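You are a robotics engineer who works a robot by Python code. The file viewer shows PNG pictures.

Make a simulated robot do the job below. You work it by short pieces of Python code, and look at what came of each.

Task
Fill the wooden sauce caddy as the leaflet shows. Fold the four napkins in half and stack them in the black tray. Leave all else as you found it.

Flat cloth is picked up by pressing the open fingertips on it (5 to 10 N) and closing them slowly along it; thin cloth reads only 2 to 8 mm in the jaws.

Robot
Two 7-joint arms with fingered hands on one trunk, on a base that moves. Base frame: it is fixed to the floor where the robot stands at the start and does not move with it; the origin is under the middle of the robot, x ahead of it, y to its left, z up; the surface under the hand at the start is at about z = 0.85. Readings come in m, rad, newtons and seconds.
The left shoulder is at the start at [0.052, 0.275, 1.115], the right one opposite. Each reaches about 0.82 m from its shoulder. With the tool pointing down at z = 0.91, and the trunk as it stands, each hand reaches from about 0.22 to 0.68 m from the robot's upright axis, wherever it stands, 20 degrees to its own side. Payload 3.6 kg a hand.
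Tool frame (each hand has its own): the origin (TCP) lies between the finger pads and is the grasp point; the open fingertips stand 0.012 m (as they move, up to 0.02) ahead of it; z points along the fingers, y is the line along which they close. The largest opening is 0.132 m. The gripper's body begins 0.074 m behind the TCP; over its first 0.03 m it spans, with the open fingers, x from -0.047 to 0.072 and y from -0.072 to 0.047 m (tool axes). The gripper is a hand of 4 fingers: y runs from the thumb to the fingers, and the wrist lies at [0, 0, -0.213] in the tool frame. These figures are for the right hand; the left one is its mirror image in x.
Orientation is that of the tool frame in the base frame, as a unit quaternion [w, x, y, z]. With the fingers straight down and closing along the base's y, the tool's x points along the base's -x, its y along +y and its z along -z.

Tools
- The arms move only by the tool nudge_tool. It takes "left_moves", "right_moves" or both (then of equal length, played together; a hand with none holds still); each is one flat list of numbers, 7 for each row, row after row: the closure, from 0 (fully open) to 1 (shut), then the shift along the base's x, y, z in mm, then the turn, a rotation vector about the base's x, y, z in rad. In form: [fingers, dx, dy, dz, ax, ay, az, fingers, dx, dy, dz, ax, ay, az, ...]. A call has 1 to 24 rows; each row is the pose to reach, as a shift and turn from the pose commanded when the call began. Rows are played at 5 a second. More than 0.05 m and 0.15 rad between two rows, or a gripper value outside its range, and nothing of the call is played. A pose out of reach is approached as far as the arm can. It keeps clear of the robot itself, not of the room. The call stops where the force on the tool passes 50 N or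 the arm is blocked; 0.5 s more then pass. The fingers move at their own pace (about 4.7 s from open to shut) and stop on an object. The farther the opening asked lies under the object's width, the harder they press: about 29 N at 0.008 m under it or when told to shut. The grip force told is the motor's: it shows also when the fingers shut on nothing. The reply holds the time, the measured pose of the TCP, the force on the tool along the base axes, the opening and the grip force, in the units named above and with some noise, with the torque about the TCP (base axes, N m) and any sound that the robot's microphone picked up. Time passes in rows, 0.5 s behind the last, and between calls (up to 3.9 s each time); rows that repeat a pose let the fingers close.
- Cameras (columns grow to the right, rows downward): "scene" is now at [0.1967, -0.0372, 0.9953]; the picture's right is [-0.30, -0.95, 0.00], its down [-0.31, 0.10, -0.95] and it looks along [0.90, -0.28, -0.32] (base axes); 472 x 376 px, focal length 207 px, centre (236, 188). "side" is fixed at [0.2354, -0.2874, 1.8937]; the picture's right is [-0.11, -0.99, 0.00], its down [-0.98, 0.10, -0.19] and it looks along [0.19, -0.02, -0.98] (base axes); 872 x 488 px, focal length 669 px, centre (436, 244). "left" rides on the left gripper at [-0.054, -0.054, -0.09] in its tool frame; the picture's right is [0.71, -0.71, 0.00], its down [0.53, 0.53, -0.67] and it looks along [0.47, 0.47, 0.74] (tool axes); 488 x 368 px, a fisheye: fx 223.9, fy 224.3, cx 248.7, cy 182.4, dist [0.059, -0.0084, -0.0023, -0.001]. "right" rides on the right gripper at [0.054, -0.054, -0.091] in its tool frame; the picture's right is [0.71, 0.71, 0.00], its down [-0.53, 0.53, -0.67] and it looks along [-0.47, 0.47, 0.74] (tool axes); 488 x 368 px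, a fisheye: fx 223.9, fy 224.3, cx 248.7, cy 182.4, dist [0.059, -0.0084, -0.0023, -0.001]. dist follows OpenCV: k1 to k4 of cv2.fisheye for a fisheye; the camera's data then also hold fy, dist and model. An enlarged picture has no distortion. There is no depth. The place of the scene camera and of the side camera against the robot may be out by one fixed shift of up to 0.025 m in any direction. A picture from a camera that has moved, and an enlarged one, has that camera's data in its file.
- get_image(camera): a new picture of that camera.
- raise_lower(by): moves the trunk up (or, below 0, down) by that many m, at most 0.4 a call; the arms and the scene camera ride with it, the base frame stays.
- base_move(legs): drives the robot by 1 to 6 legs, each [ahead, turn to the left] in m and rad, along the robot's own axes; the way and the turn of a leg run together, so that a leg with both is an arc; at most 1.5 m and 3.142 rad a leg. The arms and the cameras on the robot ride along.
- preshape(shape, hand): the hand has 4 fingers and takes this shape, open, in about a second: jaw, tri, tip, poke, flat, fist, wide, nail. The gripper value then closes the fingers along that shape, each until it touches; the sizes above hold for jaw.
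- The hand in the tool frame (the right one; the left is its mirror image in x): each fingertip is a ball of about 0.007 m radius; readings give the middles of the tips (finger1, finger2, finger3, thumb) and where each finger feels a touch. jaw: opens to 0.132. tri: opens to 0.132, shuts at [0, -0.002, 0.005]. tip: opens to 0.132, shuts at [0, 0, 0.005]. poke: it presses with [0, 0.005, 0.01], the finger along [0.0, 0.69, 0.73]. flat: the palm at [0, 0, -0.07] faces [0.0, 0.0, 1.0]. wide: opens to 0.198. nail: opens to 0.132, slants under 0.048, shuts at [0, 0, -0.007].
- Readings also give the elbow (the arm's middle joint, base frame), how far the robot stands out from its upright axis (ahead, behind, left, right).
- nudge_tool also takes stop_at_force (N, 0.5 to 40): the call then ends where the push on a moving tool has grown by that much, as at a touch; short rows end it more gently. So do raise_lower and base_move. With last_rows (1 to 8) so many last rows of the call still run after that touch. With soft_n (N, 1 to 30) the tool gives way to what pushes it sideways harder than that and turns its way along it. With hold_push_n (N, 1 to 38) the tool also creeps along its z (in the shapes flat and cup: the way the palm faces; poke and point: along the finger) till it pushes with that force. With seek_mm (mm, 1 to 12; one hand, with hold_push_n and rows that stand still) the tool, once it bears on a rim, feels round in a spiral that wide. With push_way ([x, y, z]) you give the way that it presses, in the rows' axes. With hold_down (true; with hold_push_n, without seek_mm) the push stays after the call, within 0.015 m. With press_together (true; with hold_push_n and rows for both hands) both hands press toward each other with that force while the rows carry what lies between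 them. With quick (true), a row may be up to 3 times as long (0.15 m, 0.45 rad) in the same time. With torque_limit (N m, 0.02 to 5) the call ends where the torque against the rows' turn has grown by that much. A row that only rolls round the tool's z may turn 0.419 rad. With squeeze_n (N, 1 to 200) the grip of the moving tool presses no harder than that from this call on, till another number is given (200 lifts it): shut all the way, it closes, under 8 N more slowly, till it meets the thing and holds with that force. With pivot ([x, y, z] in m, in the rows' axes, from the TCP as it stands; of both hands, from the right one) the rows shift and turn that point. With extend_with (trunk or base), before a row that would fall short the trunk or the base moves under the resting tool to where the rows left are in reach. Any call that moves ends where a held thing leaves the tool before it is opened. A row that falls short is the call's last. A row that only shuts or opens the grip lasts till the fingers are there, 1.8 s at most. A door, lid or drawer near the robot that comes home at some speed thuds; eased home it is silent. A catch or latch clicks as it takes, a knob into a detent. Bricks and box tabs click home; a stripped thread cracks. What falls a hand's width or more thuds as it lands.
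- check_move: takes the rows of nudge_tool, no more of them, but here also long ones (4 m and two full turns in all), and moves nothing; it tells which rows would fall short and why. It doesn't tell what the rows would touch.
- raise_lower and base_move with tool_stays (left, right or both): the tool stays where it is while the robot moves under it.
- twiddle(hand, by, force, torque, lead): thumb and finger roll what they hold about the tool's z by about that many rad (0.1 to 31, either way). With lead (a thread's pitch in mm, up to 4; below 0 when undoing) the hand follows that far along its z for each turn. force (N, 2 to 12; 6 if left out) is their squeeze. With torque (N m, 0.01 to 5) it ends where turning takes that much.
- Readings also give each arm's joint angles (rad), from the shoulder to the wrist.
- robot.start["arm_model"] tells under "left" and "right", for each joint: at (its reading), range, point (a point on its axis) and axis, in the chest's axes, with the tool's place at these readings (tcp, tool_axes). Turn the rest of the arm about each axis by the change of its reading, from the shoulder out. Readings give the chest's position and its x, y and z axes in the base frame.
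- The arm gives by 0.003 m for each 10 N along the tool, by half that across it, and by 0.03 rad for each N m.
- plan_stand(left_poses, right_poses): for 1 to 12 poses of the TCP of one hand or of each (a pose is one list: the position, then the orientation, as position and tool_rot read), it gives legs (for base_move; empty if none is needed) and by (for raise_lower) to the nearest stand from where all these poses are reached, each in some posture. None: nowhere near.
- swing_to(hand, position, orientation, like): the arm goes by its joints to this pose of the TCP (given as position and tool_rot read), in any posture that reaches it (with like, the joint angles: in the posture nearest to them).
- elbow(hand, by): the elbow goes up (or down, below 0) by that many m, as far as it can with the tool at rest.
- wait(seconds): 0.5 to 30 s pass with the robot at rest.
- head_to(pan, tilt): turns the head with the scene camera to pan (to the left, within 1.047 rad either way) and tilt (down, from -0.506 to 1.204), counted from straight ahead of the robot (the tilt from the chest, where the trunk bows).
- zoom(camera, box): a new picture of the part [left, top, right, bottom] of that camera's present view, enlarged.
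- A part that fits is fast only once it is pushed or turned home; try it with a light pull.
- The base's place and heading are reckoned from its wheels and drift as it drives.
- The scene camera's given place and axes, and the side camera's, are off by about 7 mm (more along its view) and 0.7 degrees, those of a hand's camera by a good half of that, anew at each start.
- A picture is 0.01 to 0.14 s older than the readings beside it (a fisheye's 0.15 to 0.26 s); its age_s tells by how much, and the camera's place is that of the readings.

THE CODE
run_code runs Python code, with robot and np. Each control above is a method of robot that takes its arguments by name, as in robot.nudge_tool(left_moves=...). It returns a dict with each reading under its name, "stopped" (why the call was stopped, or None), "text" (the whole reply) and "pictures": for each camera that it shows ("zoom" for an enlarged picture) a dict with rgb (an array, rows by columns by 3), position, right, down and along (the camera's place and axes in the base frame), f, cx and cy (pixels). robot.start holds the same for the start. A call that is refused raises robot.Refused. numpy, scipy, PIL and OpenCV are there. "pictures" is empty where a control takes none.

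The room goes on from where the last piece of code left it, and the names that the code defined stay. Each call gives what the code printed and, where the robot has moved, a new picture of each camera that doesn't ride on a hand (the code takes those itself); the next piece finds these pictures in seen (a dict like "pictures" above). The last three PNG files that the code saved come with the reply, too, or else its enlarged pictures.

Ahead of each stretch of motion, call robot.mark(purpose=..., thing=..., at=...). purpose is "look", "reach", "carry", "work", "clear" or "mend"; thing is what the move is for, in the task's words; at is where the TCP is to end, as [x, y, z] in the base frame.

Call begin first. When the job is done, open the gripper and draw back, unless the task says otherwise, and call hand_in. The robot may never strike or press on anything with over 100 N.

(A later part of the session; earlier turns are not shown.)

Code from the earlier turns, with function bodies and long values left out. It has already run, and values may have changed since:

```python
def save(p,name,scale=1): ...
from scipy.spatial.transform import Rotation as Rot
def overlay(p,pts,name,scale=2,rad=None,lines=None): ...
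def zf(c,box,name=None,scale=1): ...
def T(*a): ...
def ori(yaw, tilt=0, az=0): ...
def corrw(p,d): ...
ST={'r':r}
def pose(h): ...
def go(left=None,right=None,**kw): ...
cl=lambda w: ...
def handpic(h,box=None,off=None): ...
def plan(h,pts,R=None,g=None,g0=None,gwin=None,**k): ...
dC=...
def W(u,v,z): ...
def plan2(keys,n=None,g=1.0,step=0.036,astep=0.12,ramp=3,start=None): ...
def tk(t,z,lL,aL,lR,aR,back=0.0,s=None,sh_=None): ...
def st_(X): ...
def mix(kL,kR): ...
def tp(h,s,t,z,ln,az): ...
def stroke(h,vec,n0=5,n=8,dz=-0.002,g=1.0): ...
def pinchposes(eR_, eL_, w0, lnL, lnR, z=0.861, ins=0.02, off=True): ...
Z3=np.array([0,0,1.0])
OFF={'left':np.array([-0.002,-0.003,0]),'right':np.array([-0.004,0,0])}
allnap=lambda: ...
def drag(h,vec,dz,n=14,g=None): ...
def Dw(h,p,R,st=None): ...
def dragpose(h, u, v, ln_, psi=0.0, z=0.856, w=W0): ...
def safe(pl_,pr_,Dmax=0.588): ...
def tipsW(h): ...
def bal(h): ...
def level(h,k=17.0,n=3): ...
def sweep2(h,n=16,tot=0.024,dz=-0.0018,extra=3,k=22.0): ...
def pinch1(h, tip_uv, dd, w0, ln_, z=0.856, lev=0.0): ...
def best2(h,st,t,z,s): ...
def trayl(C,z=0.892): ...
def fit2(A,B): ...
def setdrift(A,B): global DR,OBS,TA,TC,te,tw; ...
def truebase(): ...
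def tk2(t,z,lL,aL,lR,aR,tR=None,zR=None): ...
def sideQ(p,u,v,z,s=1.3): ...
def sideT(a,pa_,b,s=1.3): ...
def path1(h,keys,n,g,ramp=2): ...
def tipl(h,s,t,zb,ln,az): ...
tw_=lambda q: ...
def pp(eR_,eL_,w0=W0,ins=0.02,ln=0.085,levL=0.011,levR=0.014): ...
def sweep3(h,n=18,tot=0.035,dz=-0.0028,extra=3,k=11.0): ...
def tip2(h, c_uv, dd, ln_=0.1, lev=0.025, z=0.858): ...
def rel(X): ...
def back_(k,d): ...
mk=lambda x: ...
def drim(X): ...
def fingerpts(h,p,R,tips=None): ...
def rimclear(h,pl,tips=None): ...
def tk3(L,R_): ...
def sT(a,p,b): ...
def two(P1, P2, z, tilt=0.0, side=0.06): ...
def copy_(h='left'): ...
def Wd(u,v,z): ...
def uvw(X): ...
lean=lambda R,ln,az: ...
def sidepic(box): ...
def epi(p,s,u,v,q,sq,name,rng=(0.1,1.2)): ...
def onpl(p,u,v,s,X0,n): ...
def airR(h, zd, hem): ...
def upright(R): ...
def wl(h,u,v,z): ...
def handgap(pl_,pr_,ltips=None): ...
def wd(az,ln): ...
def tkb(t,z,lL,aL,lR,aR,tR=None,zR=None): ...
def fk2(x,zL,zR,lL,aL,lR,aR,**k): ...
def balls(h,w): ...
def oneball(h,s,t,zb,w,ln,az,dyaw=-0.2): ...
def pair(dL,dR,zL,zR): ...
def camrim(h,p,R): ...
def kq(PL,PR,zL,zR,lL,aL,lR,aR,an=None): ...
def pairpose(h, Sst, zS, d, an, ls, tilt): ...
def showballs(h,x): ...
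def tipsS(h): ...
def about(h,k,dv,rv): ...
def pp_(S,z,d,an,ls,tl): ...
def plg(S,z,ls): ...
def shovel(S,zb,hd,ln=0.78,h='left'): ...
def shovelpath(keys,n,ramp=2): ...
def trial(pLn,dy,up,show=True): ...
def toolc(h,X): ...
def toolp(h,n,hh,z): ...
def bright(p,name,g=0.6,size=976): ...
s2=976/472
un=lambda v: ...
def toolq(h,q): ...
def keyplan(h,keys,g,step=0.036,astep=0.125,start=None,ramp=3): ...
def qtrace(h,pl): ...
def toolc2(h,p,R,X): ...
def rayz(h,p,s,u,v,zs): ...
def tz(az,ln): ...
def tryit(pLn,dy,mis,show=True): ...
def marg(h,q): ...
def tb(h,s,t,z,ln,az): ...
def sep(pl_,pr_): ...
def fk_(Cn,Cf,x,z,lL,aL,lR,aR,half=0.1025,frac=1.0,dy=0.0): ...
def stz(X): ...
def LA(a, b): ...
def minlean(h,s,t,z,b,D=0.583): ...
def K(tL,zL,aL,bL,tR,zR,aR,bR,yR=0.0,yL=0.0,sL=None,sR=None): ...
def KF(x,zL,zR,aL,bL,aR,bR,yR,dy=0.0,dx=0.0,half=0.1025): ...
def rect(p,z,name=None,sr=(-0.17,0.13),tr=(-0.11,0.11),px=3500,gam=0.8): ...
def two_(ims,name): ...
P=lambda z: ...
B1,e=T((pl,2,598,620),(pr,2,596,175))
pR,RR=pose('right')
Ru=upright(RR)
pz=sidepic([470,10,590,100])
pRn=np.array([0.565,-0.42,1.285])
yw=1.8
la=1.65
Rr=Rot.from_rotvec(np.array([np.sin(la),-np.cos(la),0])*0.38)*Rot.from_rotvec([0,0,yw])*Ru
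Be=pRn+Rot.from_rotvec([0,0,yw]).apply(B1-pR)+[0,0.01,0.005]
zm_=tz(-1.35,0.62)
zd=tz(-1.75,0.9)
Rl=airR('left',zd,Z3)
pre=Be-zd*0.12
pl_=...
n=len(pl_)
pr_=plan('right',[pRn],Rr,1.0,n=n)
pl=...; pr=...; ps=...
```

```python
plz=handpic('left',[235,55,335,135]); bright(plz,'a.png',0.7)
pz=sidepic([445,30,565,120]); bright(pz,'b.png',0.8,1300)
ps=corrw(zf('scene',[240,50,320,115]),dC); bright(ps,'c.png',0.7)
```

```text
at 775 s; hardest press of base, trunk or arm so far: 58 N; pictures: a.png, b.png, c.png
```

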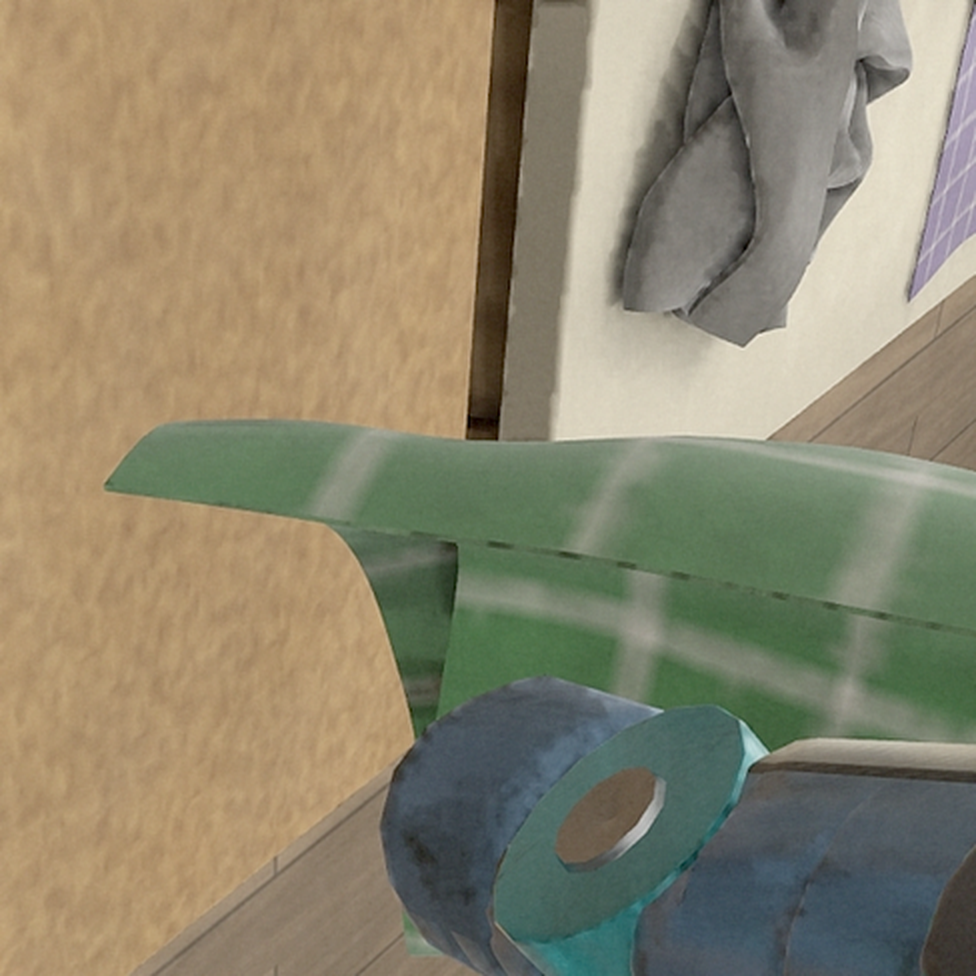

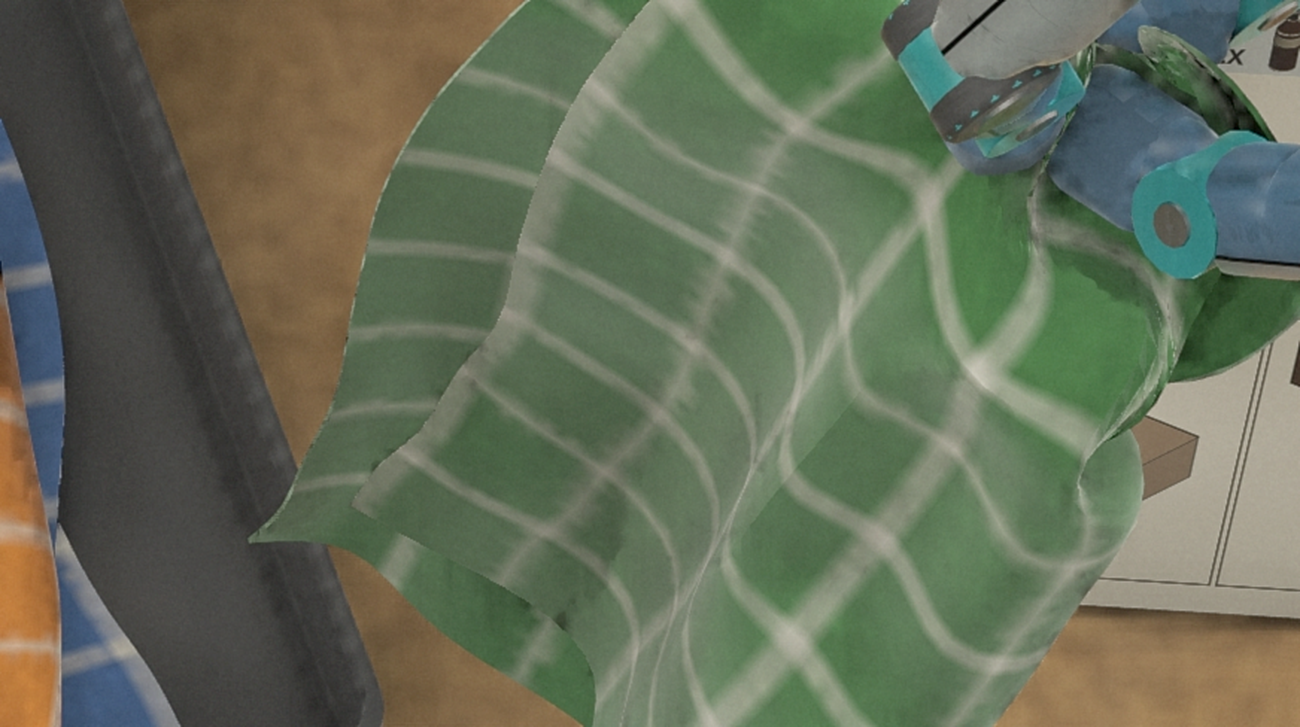

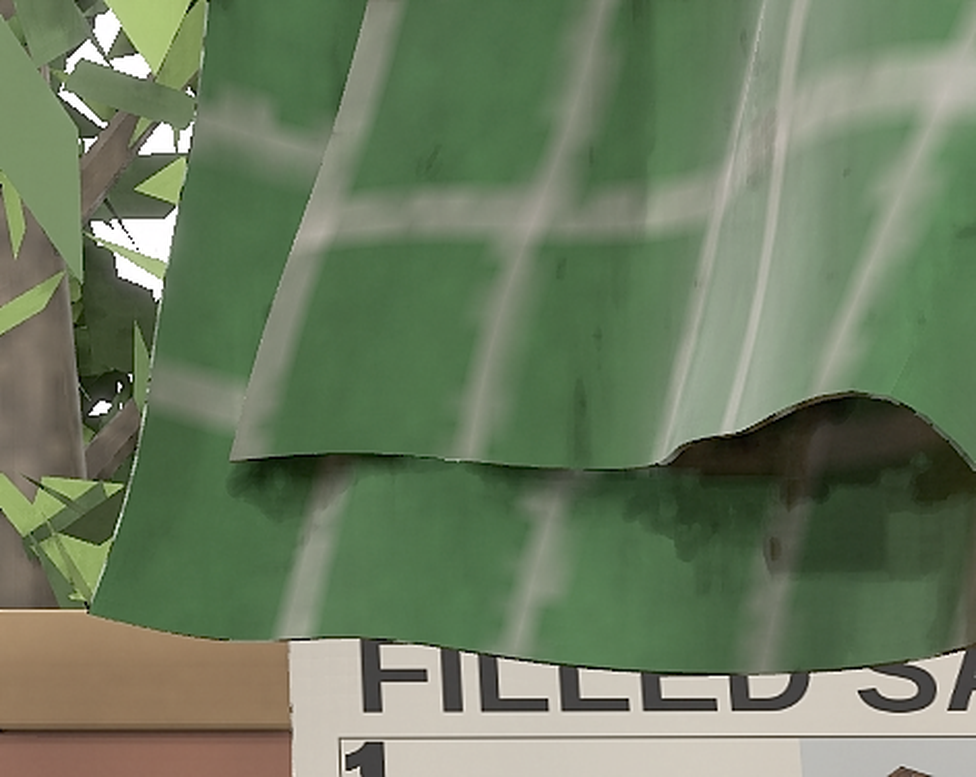

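```python
s4=1300/872; Q={}
for k,l,z_,s_ in(('B',(104,488),(250,540),(88,610)),('h1',(325,520),(293,487),(152,380)),('h2',(580,555),(328,413),(198,120)),('s1',None,(390,580),(295,640)),('s2',None,(522,678),(516,657)),('C2',None,(355,505),(230,461)),('C2b',None,(507,585),(467,460))):
    X,e=T((pz,s4,*z_),(ps,s2,*s_)); Q[k]=X; print(k,X.round(3),e,toolc('left',X), toolc('left',T((plz,2,*l),(pz,s4,*z_))[0]) if l else '', toolc('left',T((plz,2,*l),(ps,s2,*s_))[0]) if l else '')
print(toolc('left',T((plz,2,104,488),(pr,2,548,107))[0]))
sd=un(Q['s1']-Q['B']); hd=un(Q['h2']-Q['B']); print(sd,un(Q['s2']-Q['B']),hd,sd@hd)
```

```text
B [ 0.595 -0.329  1.088] [0.6 0.6] [0.008 0.001 0.11 ] [0.007 0.001 0.109] [0.005 0.002 0.11 ]
h1 [ 0.593 -0.335  1.111] [0.2 0.2] [ 0.007 -0.021  0.101] [ 0.006 -0.02   0.101] [ 0.005 -0.02   0.101]
h2 [ 0.593 -0.34   1.136] [0.1 0.1] [ 0.008 -0.043  0.089] [ 0.007 -0.043  0.089] [ 0.006 -0.042  0.089]
s1 [ 0.589 -0.351  1.084] [0.1 0.1] [ 0.006 -0.01   0.13 ]  
s2 [ 0.573 -0.371  1.082] [0.1 0.1] [-0.006 -0.022  0.15 ]  
C2 [ 0.594 -0.345  1.103] [0.6 0.6] [ 0.009 -0.02   0.113]  
C2b [ 0.58  -0.367  1.102] [0.4 0.4] [ 0.    -0.034  0.133]  
[0.007 0.002 0.104]
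[-0.262  -0.9533 -0.1505] [-0.4572 -0.8793 -0.133 ] [-0.0388 -0.2104  0.9768] 0.06376729435397502
at 775 s; hardest press of base, trunk or arm so far: 58 N; pictures: none, as the robot has not moved
```

```python
Bq=Q['B']+pose('left')[1].apply([0,0,-0.002])+(toolp('left',-0.0015,0,0)-pose('left')[0])
sd=un(Q['s1']-Q['B']); hd=un(Q['h2']-Q['B']); hd=un(hd-sd*(hd@sd)); ow=0.3; zd=sd*np.cos(ow)-hd*np.sin(ow); Rl=airR('left',zd,hd)
pg=Bq+0.017*sd+0.009*hd-OFF['left']-Rl.apply([0,0,.003]); pre=pg-zd*0.036
pl_=plan('left',[pre-zd*0.03,pre],Rl,cl(0.03)); print(len(pl_),qtrace('left',pl_)[::2].round(2))
if safe(pl_,None):
    go(pl_,None)
    pl=handpic('left',[170,60,330,220]); bright(pl,'a.png',0.7)
    ps=corrw(zf('scene',[205,45,305,125]),dC); bright(ps,'c.png',0.7)
```

```text
4 [[ 1.65  1.14 -1.39  1.68 -0.61  0.87 -0.14  0.    0.  ]
 [ 1.51  1.   -1.32  1.61 -0.54  0.8  -0.3   0.    0.  ]]
left Dmax 0.462 q2min 0.96 clear [0.147 0.128 0.247 0.138] g 0.77 0.77
every row is in reach
left t 775.8 pos [0.6001, -0.3085, 1.1127] zdir [-0.244 -0.866 -0.436] yaw 0.903 F [-0.4, 0.8, 0.1] w 0.0294 grip 0.1 q [1.473, 0.962, -1.293, 1.597, -0.532, 0.782, -0.316]
left joints allow a turn about the tool's z of: [2.967, -4.363]
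hardest press of base, trunk or arm so far: 58 N
stops so far: 2
at 776 s; hardest press of base, trunk or arm so far: 58 N; pictures: scene, side, a.png, c.png
```

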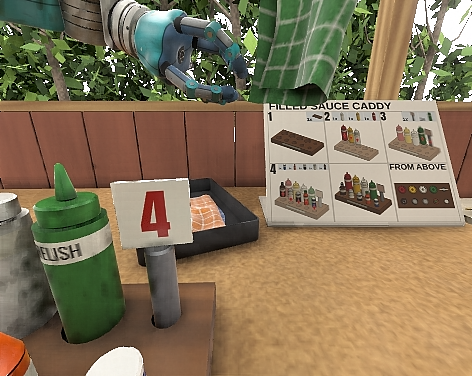

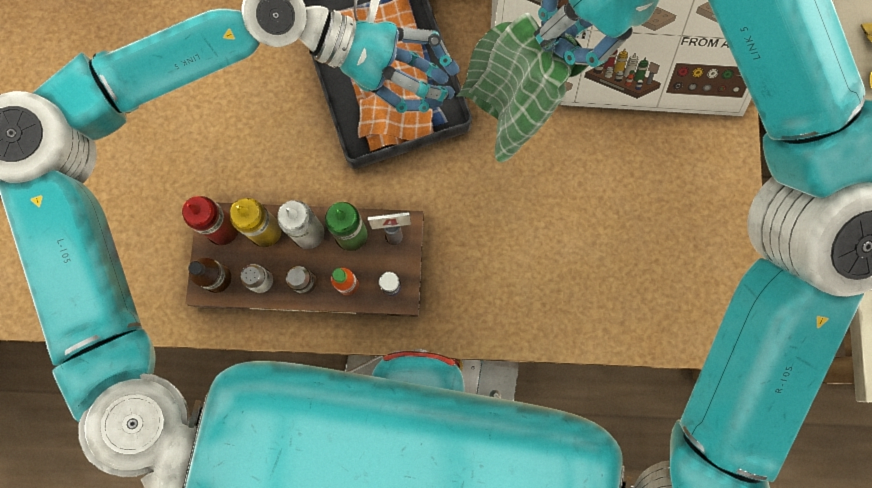

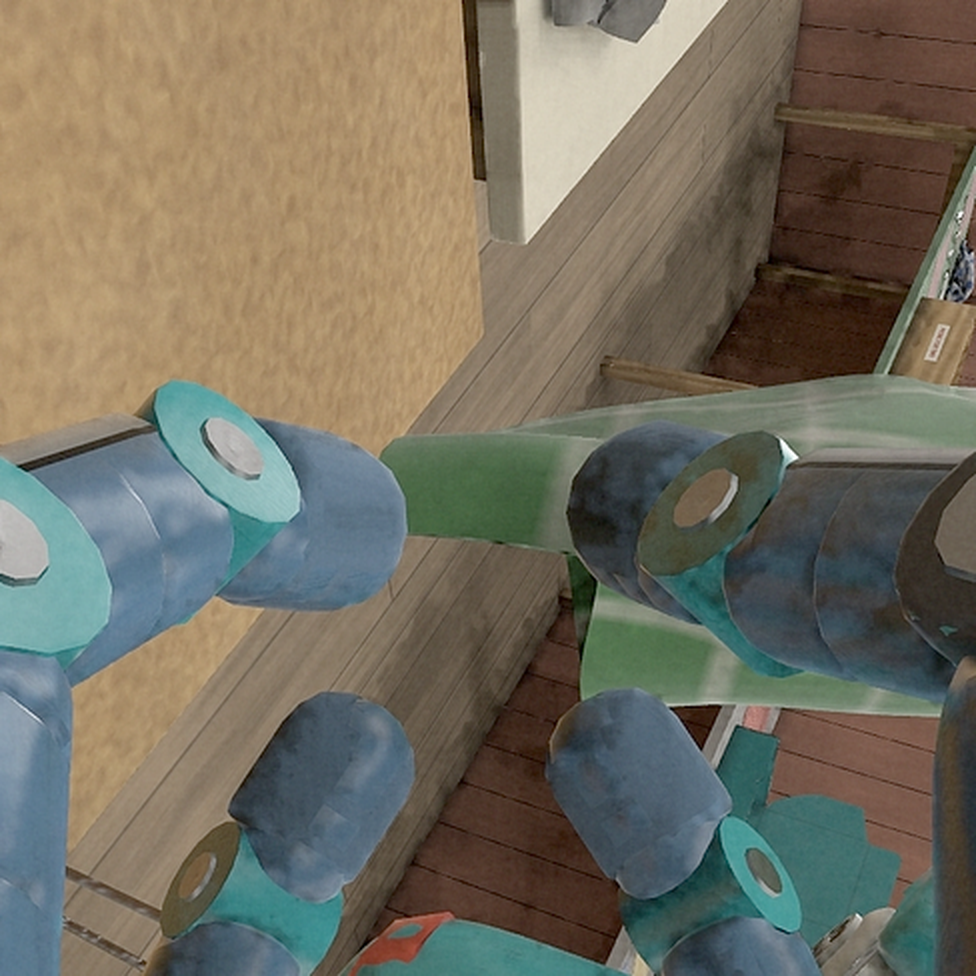

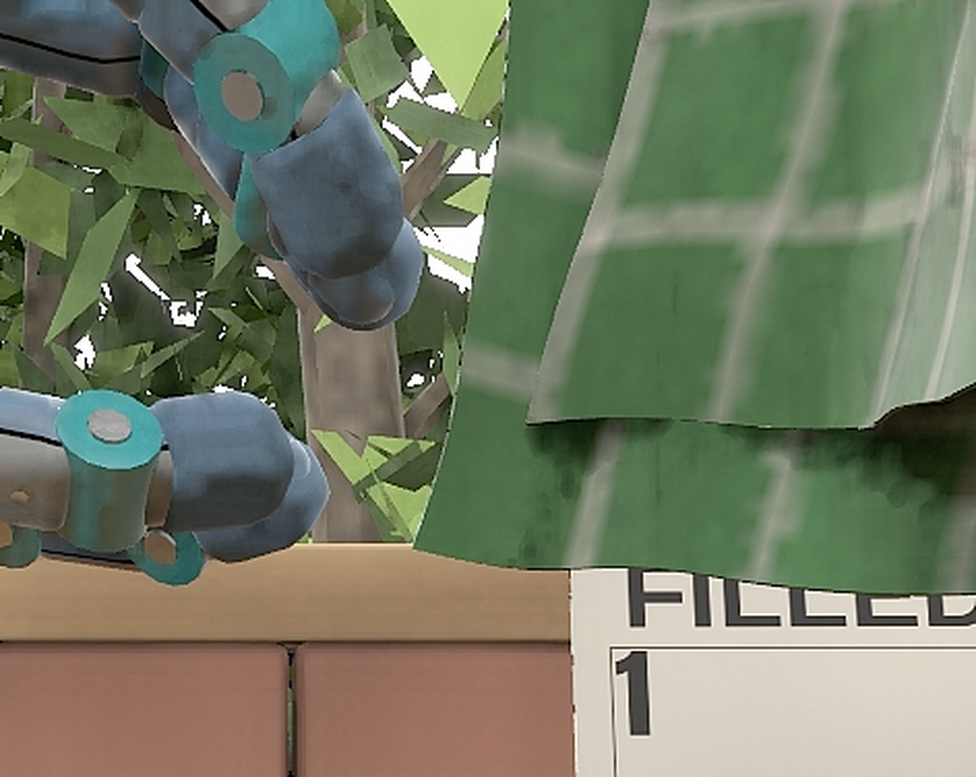

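```python
p,R=pose('left'); tips=[p+OFF['left']+R.apply(t) for t in ST['r']['left_fingertips']]
goal=[pg+OFF['left']+R.apply(t) for t in balls('left',0.0)]
overlay(ps,tips+goal+[Q['B']],'a.png',s2,rad=0.007)
X,e=T((pl,2,550,550),(ps,s2,460,368)); print(toolc('left',X),e, toolc('left',pg+OFF['left']))
```

```text
[ 0.001 -0.008  0.023] [0.1 0.1] [0.001 0.    0.036]
at 776 s; hardest press of base, trunk or arm so far: 58 N; pictures: a.png
```

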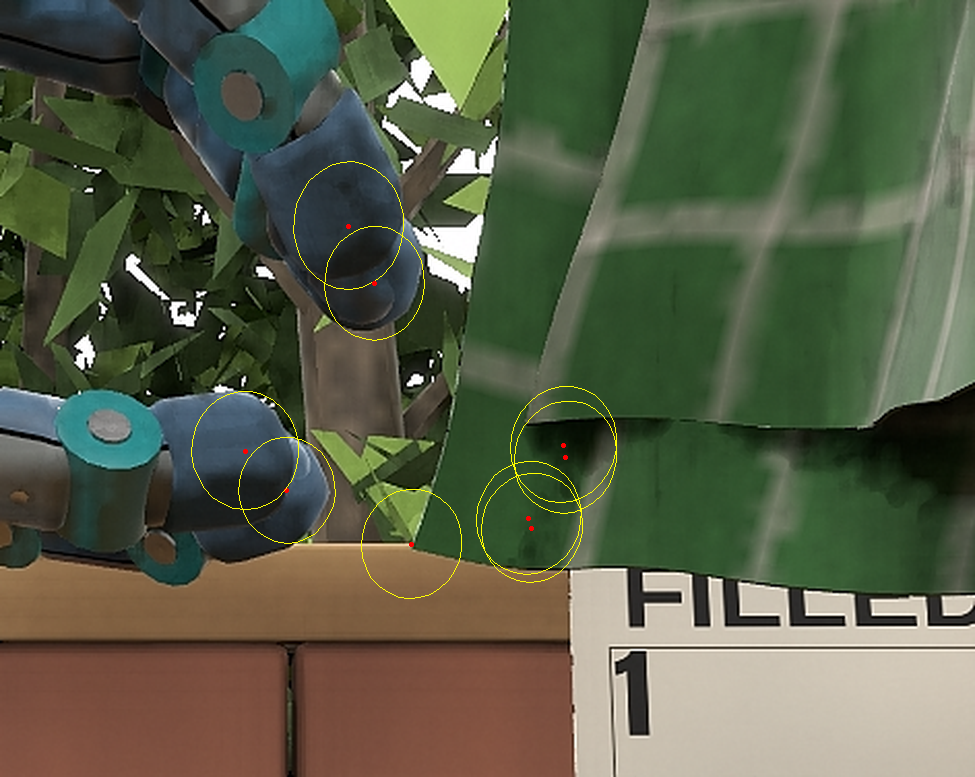

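```python
pg2=pg-0.001*hd-0.001*sd
pl_=plan('left',[pg2],R,cl(0.026),n=5)+[(g_,pg2,R) for g_ in(0.85,0.9,0.95,1,1,1,1)]
go(pl_,None,squeeze_n=25)
pl=handpic('left',[170,60,330,220]); bright(pl,'a.png',0.7)
ps=corrw(zf('scene',[225,45,325,125]),dC); bright(ps,'c.png',0.7)
```

```text
left t 778.9 pos [0.593, -0.3378, 1.0957] zdir [-0.244 -0.866 -0.436] yaw 0.903 F [-0.6, 0.5, 0.2] w 0.0149 grip 25.5 q [1.477, 0.883, -1.319, 1.581, -0.564, 0.719, -0.298]
left joints allow a turn about the tool's z of: [2.967, -4.363]
hardest press of base, trunk or arm so far: 58 N
stops so far: 2
at 779 s; hardest press of base, trunk or arm so far: 58 N; pictures: scene, side, a.png, c.png
```

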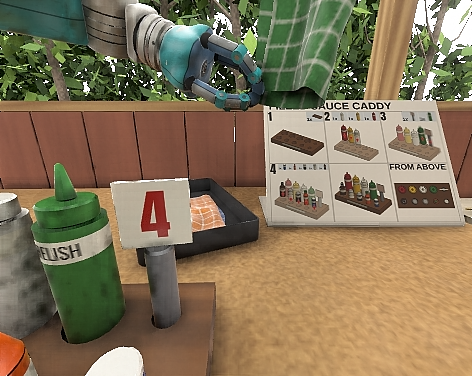

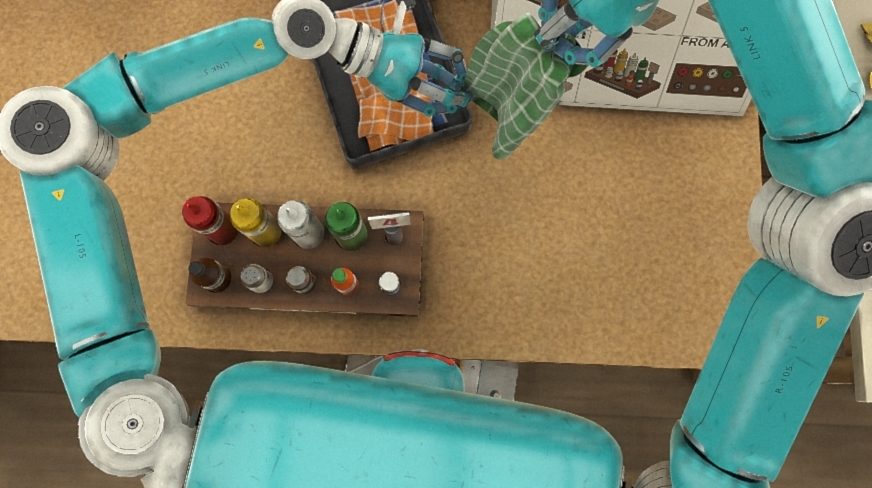

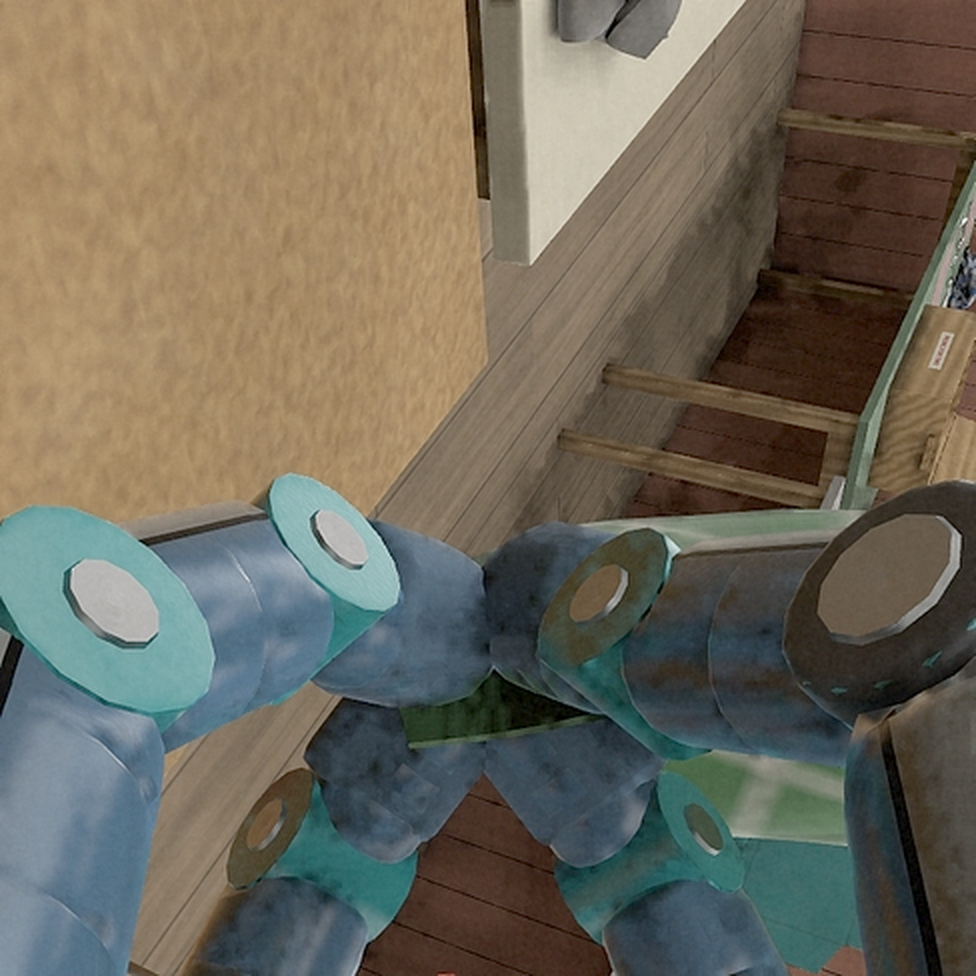

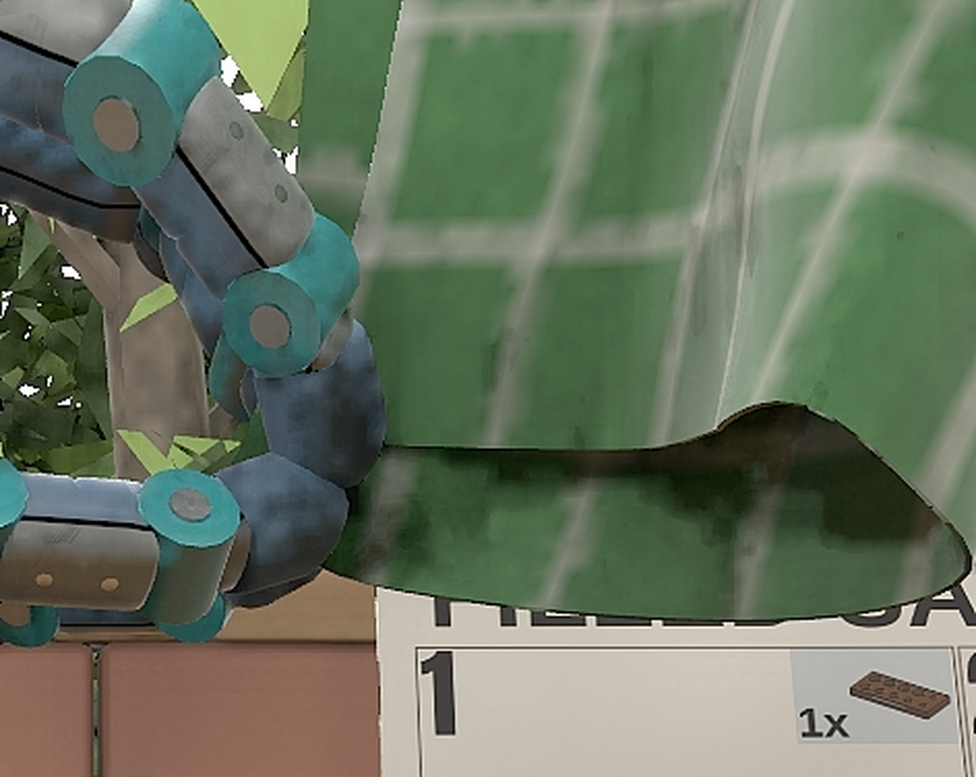

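```python
pL,RL=pose('left'); pR,RR=pose('right')
k1=(np.array([0.615,-0.29,1.17]),airR('left',tz(-1.7,0.8),tz(-1.7,2.3)),pR+[0,0,-0.005],RR)
pl_,pr_=plan2([k1],step=0.022); print(sep(pl_,pr_),handgap(pl_,pr_).min())
if safe(pl_,pr_):
    robot.mark(purpose='carry',thing='green napkin',at=[0.635,-0.21,1.28])
    go(pl_,pr_)
    pl=handpic('left'); save(pl,'a.png',2)
    ps=corrw(zf('scene',[180,0,360,140]),dC); bright(ps,'c.png',0.7)
```

```text
[0.202 0.196 0.188 0.181 0.176 0.174 0.174] 0.124
left Dmax 0.467 q2min 0.89 clear [0.141 0.118 0.243 0.133] g 1.0 1.0
right Dmax 0.558 q2min 0.66 clear [0.347 0.299 0.396 0.425] g 1.0 1.0
every row is in reach
left t 780.8 pos [0.6156, -0.2903, 1.1708] zdir [-0.092 -0.711 -0.697] yaw 0.829 F [-0.5, 0.8, -0.3] w 0.015 grip 24.9 q [1.868, 1.004, -1.529, 1.564, -0.663, 0.904, 0.031]
right t 780.8 pos [0.5652, -0.4207, 1.2805] zdir [-0.025  0.366 -0.93 ] yaw -2.576 F [-0.4, -0.1, -0.5] w 0.0194 grip 24.9 q [1.944, 0.663, -1.031, 0.993, -1.049, 1.864, -1.339]
left joints allow a turn about the tool's z of: [3.316, -3.84]
right joints allow a turn about the tool's z of: [4.887, -1.745]
hardest press of base, trunk or arm so far: 58 N
stops so far: 2
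at 781 s; hardest press of base, trunk or arm so far: 58 N; pictures: scene, side, a.png, c.png
```

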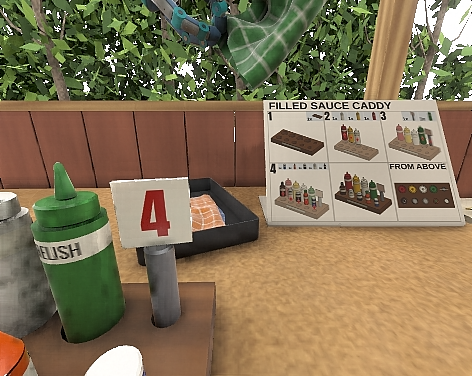

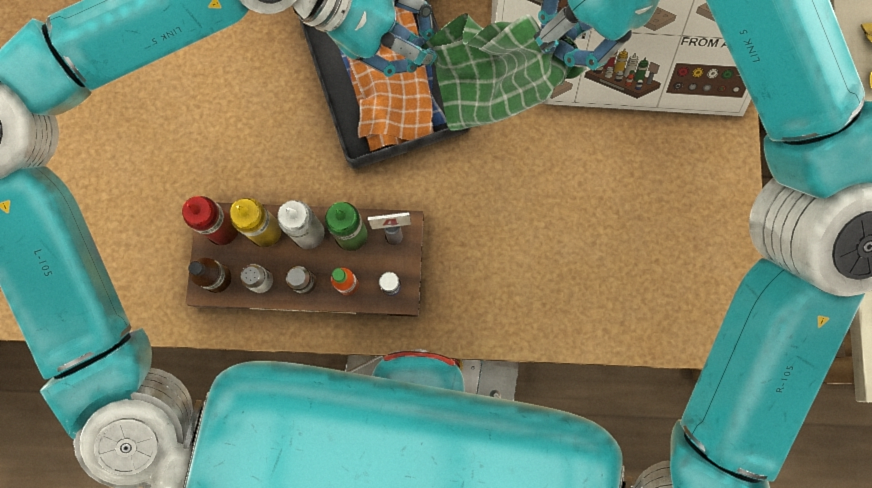

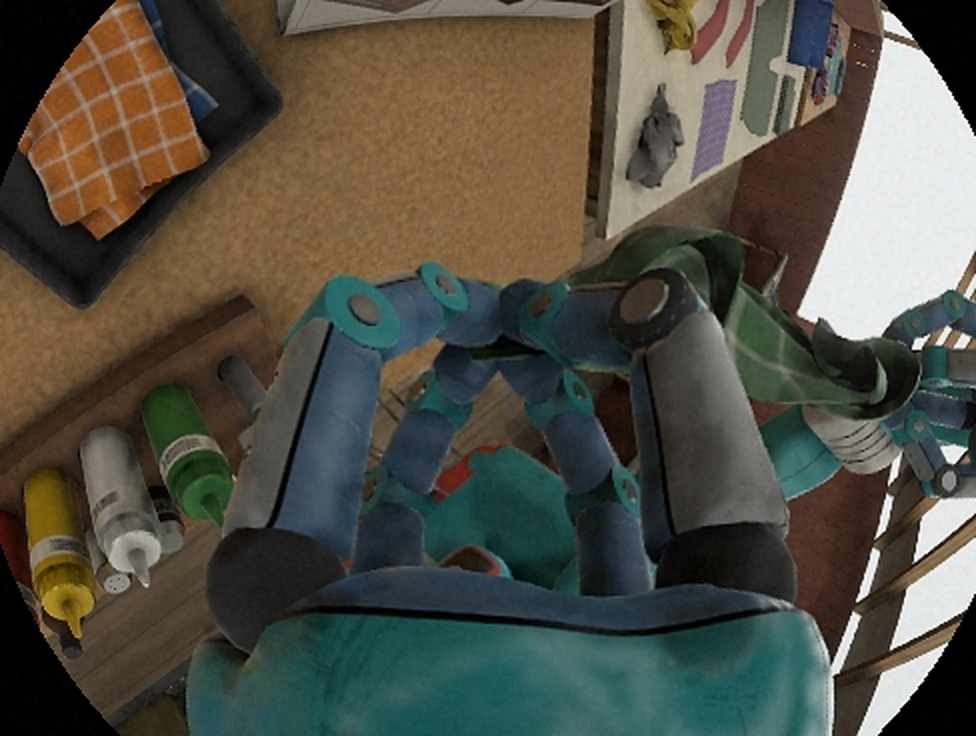

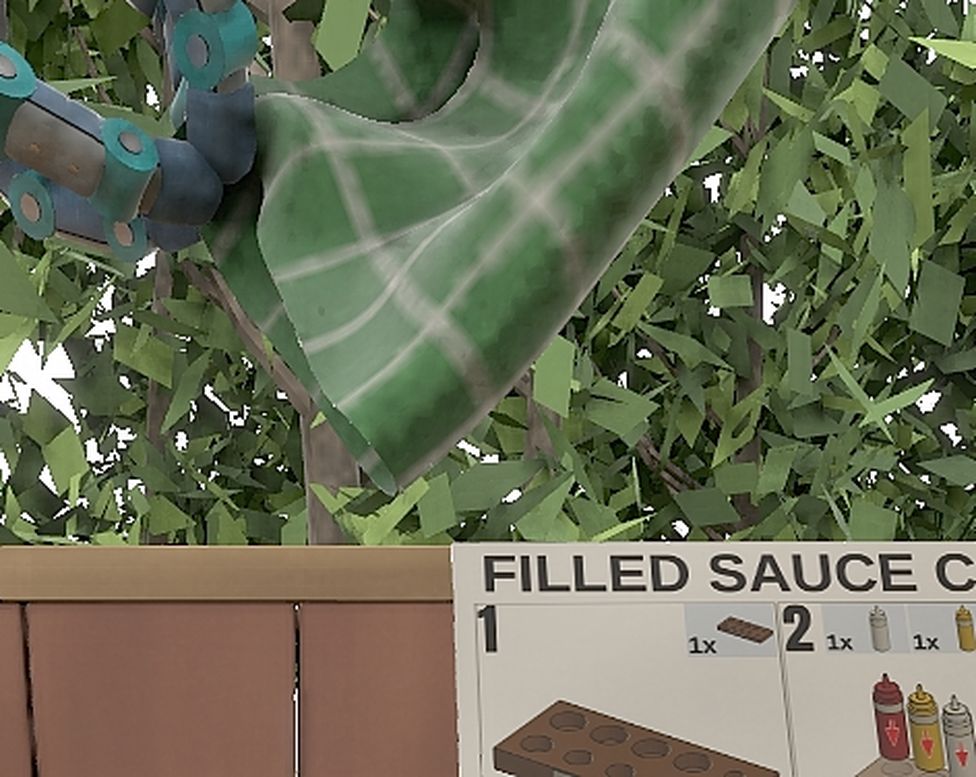

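```python
pL,RL=pose('left'); pR,RR=pose('right')
tl=np.array([0.595,-0.243,1.25]); Rl=ori(-0.1,0.2,0.3)
pl_=keyplan('left',[(np.array([0.61,-0.255,1.215]),ori(0.45,0.35,-1.2)),(tl,Rl)],1.0,step=0.025); pr_=[(1.0,pR,RR)]*len(pl_)
print(sep(pl_,pr_),handgap(pl_,pr_).min())
if safe(pl_,None):
    robot.mark(purpose='mend',thing='green napkin (second corner nipped)',at=list(tl))
    go(pl_,None)
    pl=handpic('left'); bright(pl,'a.png',0.7)
    pz=sidepic([360,0,600,140]); bright(pz,'b.png',0.8,1300)
    ps=corrw(zf('scene',[150,0,360,140]),dC); bright(ps,'c.png',0.7)
```

```text
[0.174 0.175 0.176 0.178 0.18  0.18  0.181 0.181 0.181 0.181 0.18  0.18  0.18 ] 0.039
left Dmax 0.512 q2min 0.72 clear [0.205 0.18  0.297 0.238] g 1.0 1.0
every row is in reach
left t 783.9 pos [0.5943, -0.243, 1.25] zdir [ 0.19   0.063 -0.98 ] yaw -0.089 F [-0.5, 0.3, 0.0] w 0.0147 grip 24.8 q [2.3, 0.719, -1.662, 1.319, -1.014, 1.655, -0.449]
left joints allow a turn about the tool's z of: [2.618, -3.84]
hardest press of base, trunk or arm so far: 58 N
stops so far: 2
at 784 s; hardest press of base, trunk or arm so far: 58 N; pictures: scene, side, a.png, b.png, c.png
```

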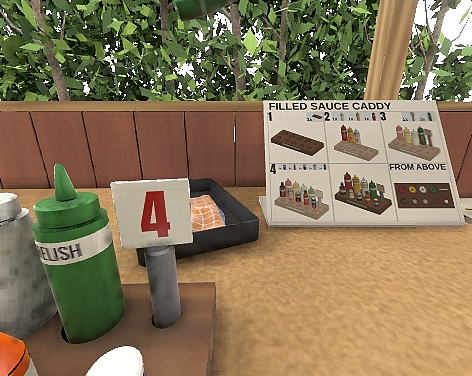

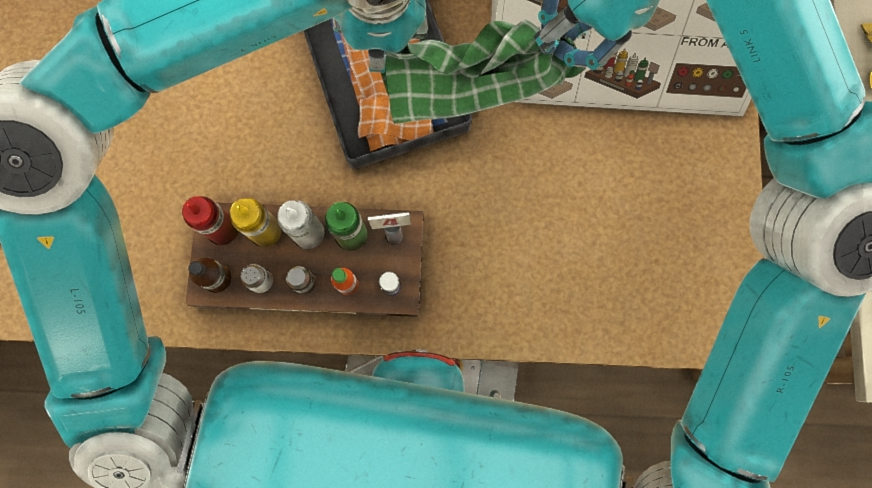

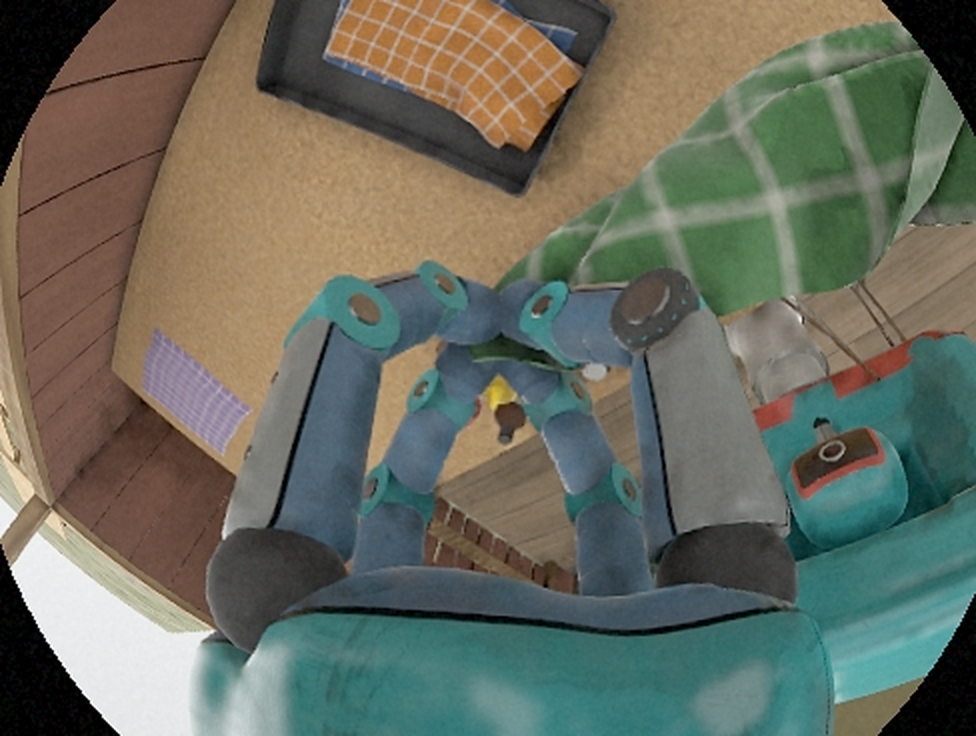

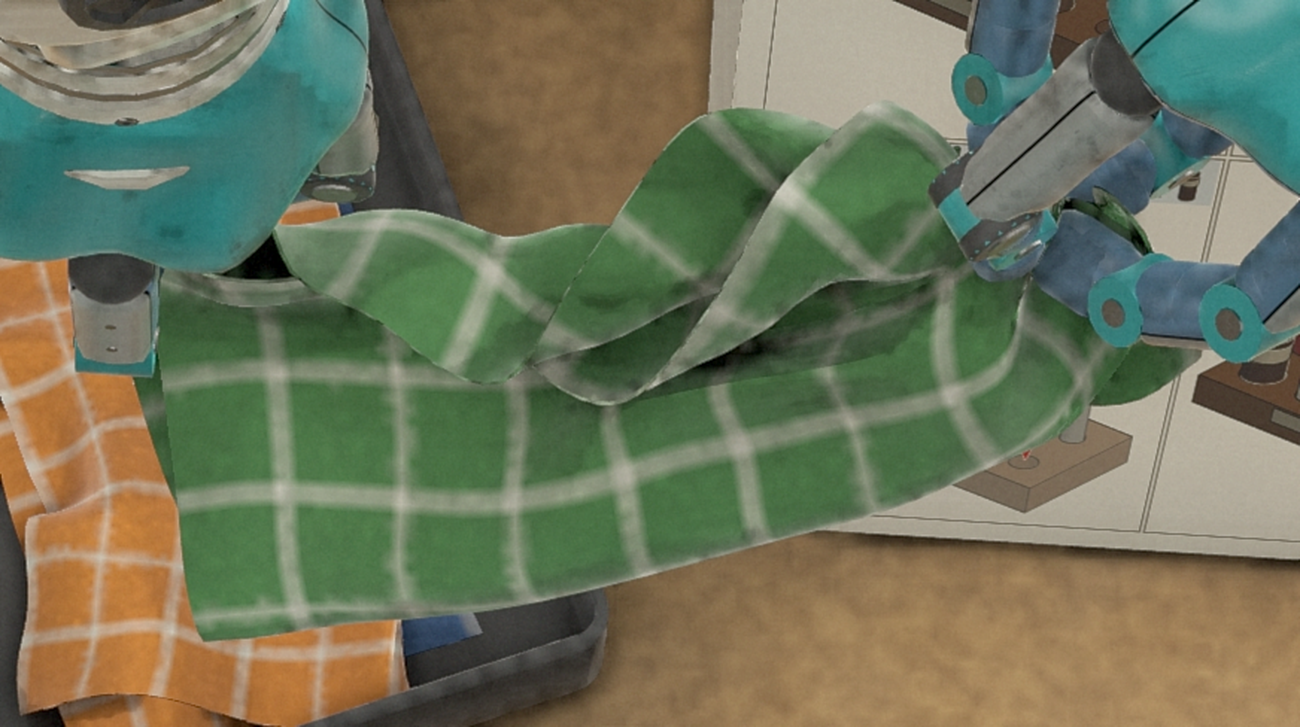

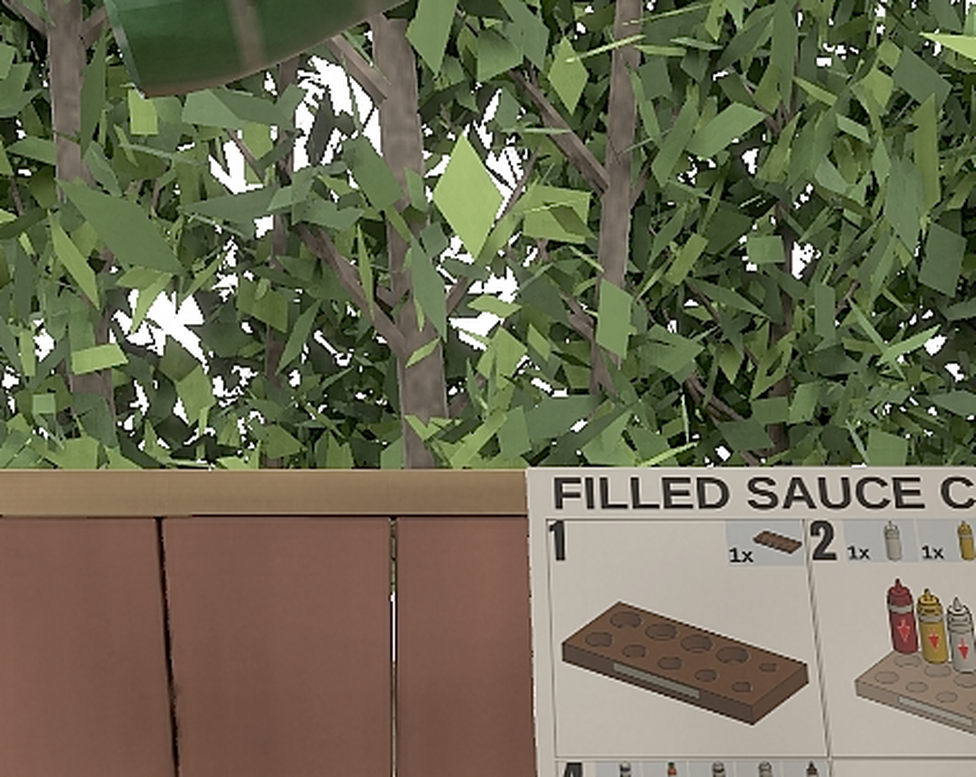

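```python
pL,RL=pose('left'); dirn=un(pL-pR); tl=pL+dirn*0.013
def pullstep(tl,sq=3,n=4):
    r=go(plan('left',[tl],RL,1.0,n=n)+[(1.0,tl,RL)]*2,None,squeeze_n=sq); print(r.get('left_mean force'),r['right_force'],np.linalg.norm(pose('left')[0]-pose('right')[0]).round(4),r['left_fingertips'])
    pl=handpic('left',[190,90,380,230]); bright(pl,'a.png',0.6)
    pz=sidepic([360,0,600,140]); bright(pz,'b.png',0.8,1300)
pullstep(tl)
```

```text
left t 785.7 pos [0.5966, -0.2306, 1.2466] zdir [ 0.19   0.061 -0.98 ] yaw -0.089 F [-0.6, 0.4, 0.4] w 0.0118 grip 2.8 q [2.293, 0.759, -1.663, 1.36, -1.023, 1.648, -0.449]
left joints allow a turn about the tool's z of: [2.618, -3.84]
hardest press of base, trunk or arm so far: 58 N
stops so far: 2
[-0.55, 0.31, 0.48] [-0.3, -0.1, -0.5] 0.1955 [[-0.0088, 0.0, 0.0037], [0.0, 0.0094, 0.0025], [0.0087, 0.0008, 0.003], [-0.0004, -0.0098, 0.0037]]
at 786 s; hardest press of base, trunk or arm so far: 58 N; pictures: scene, side, a.png, b.png
```

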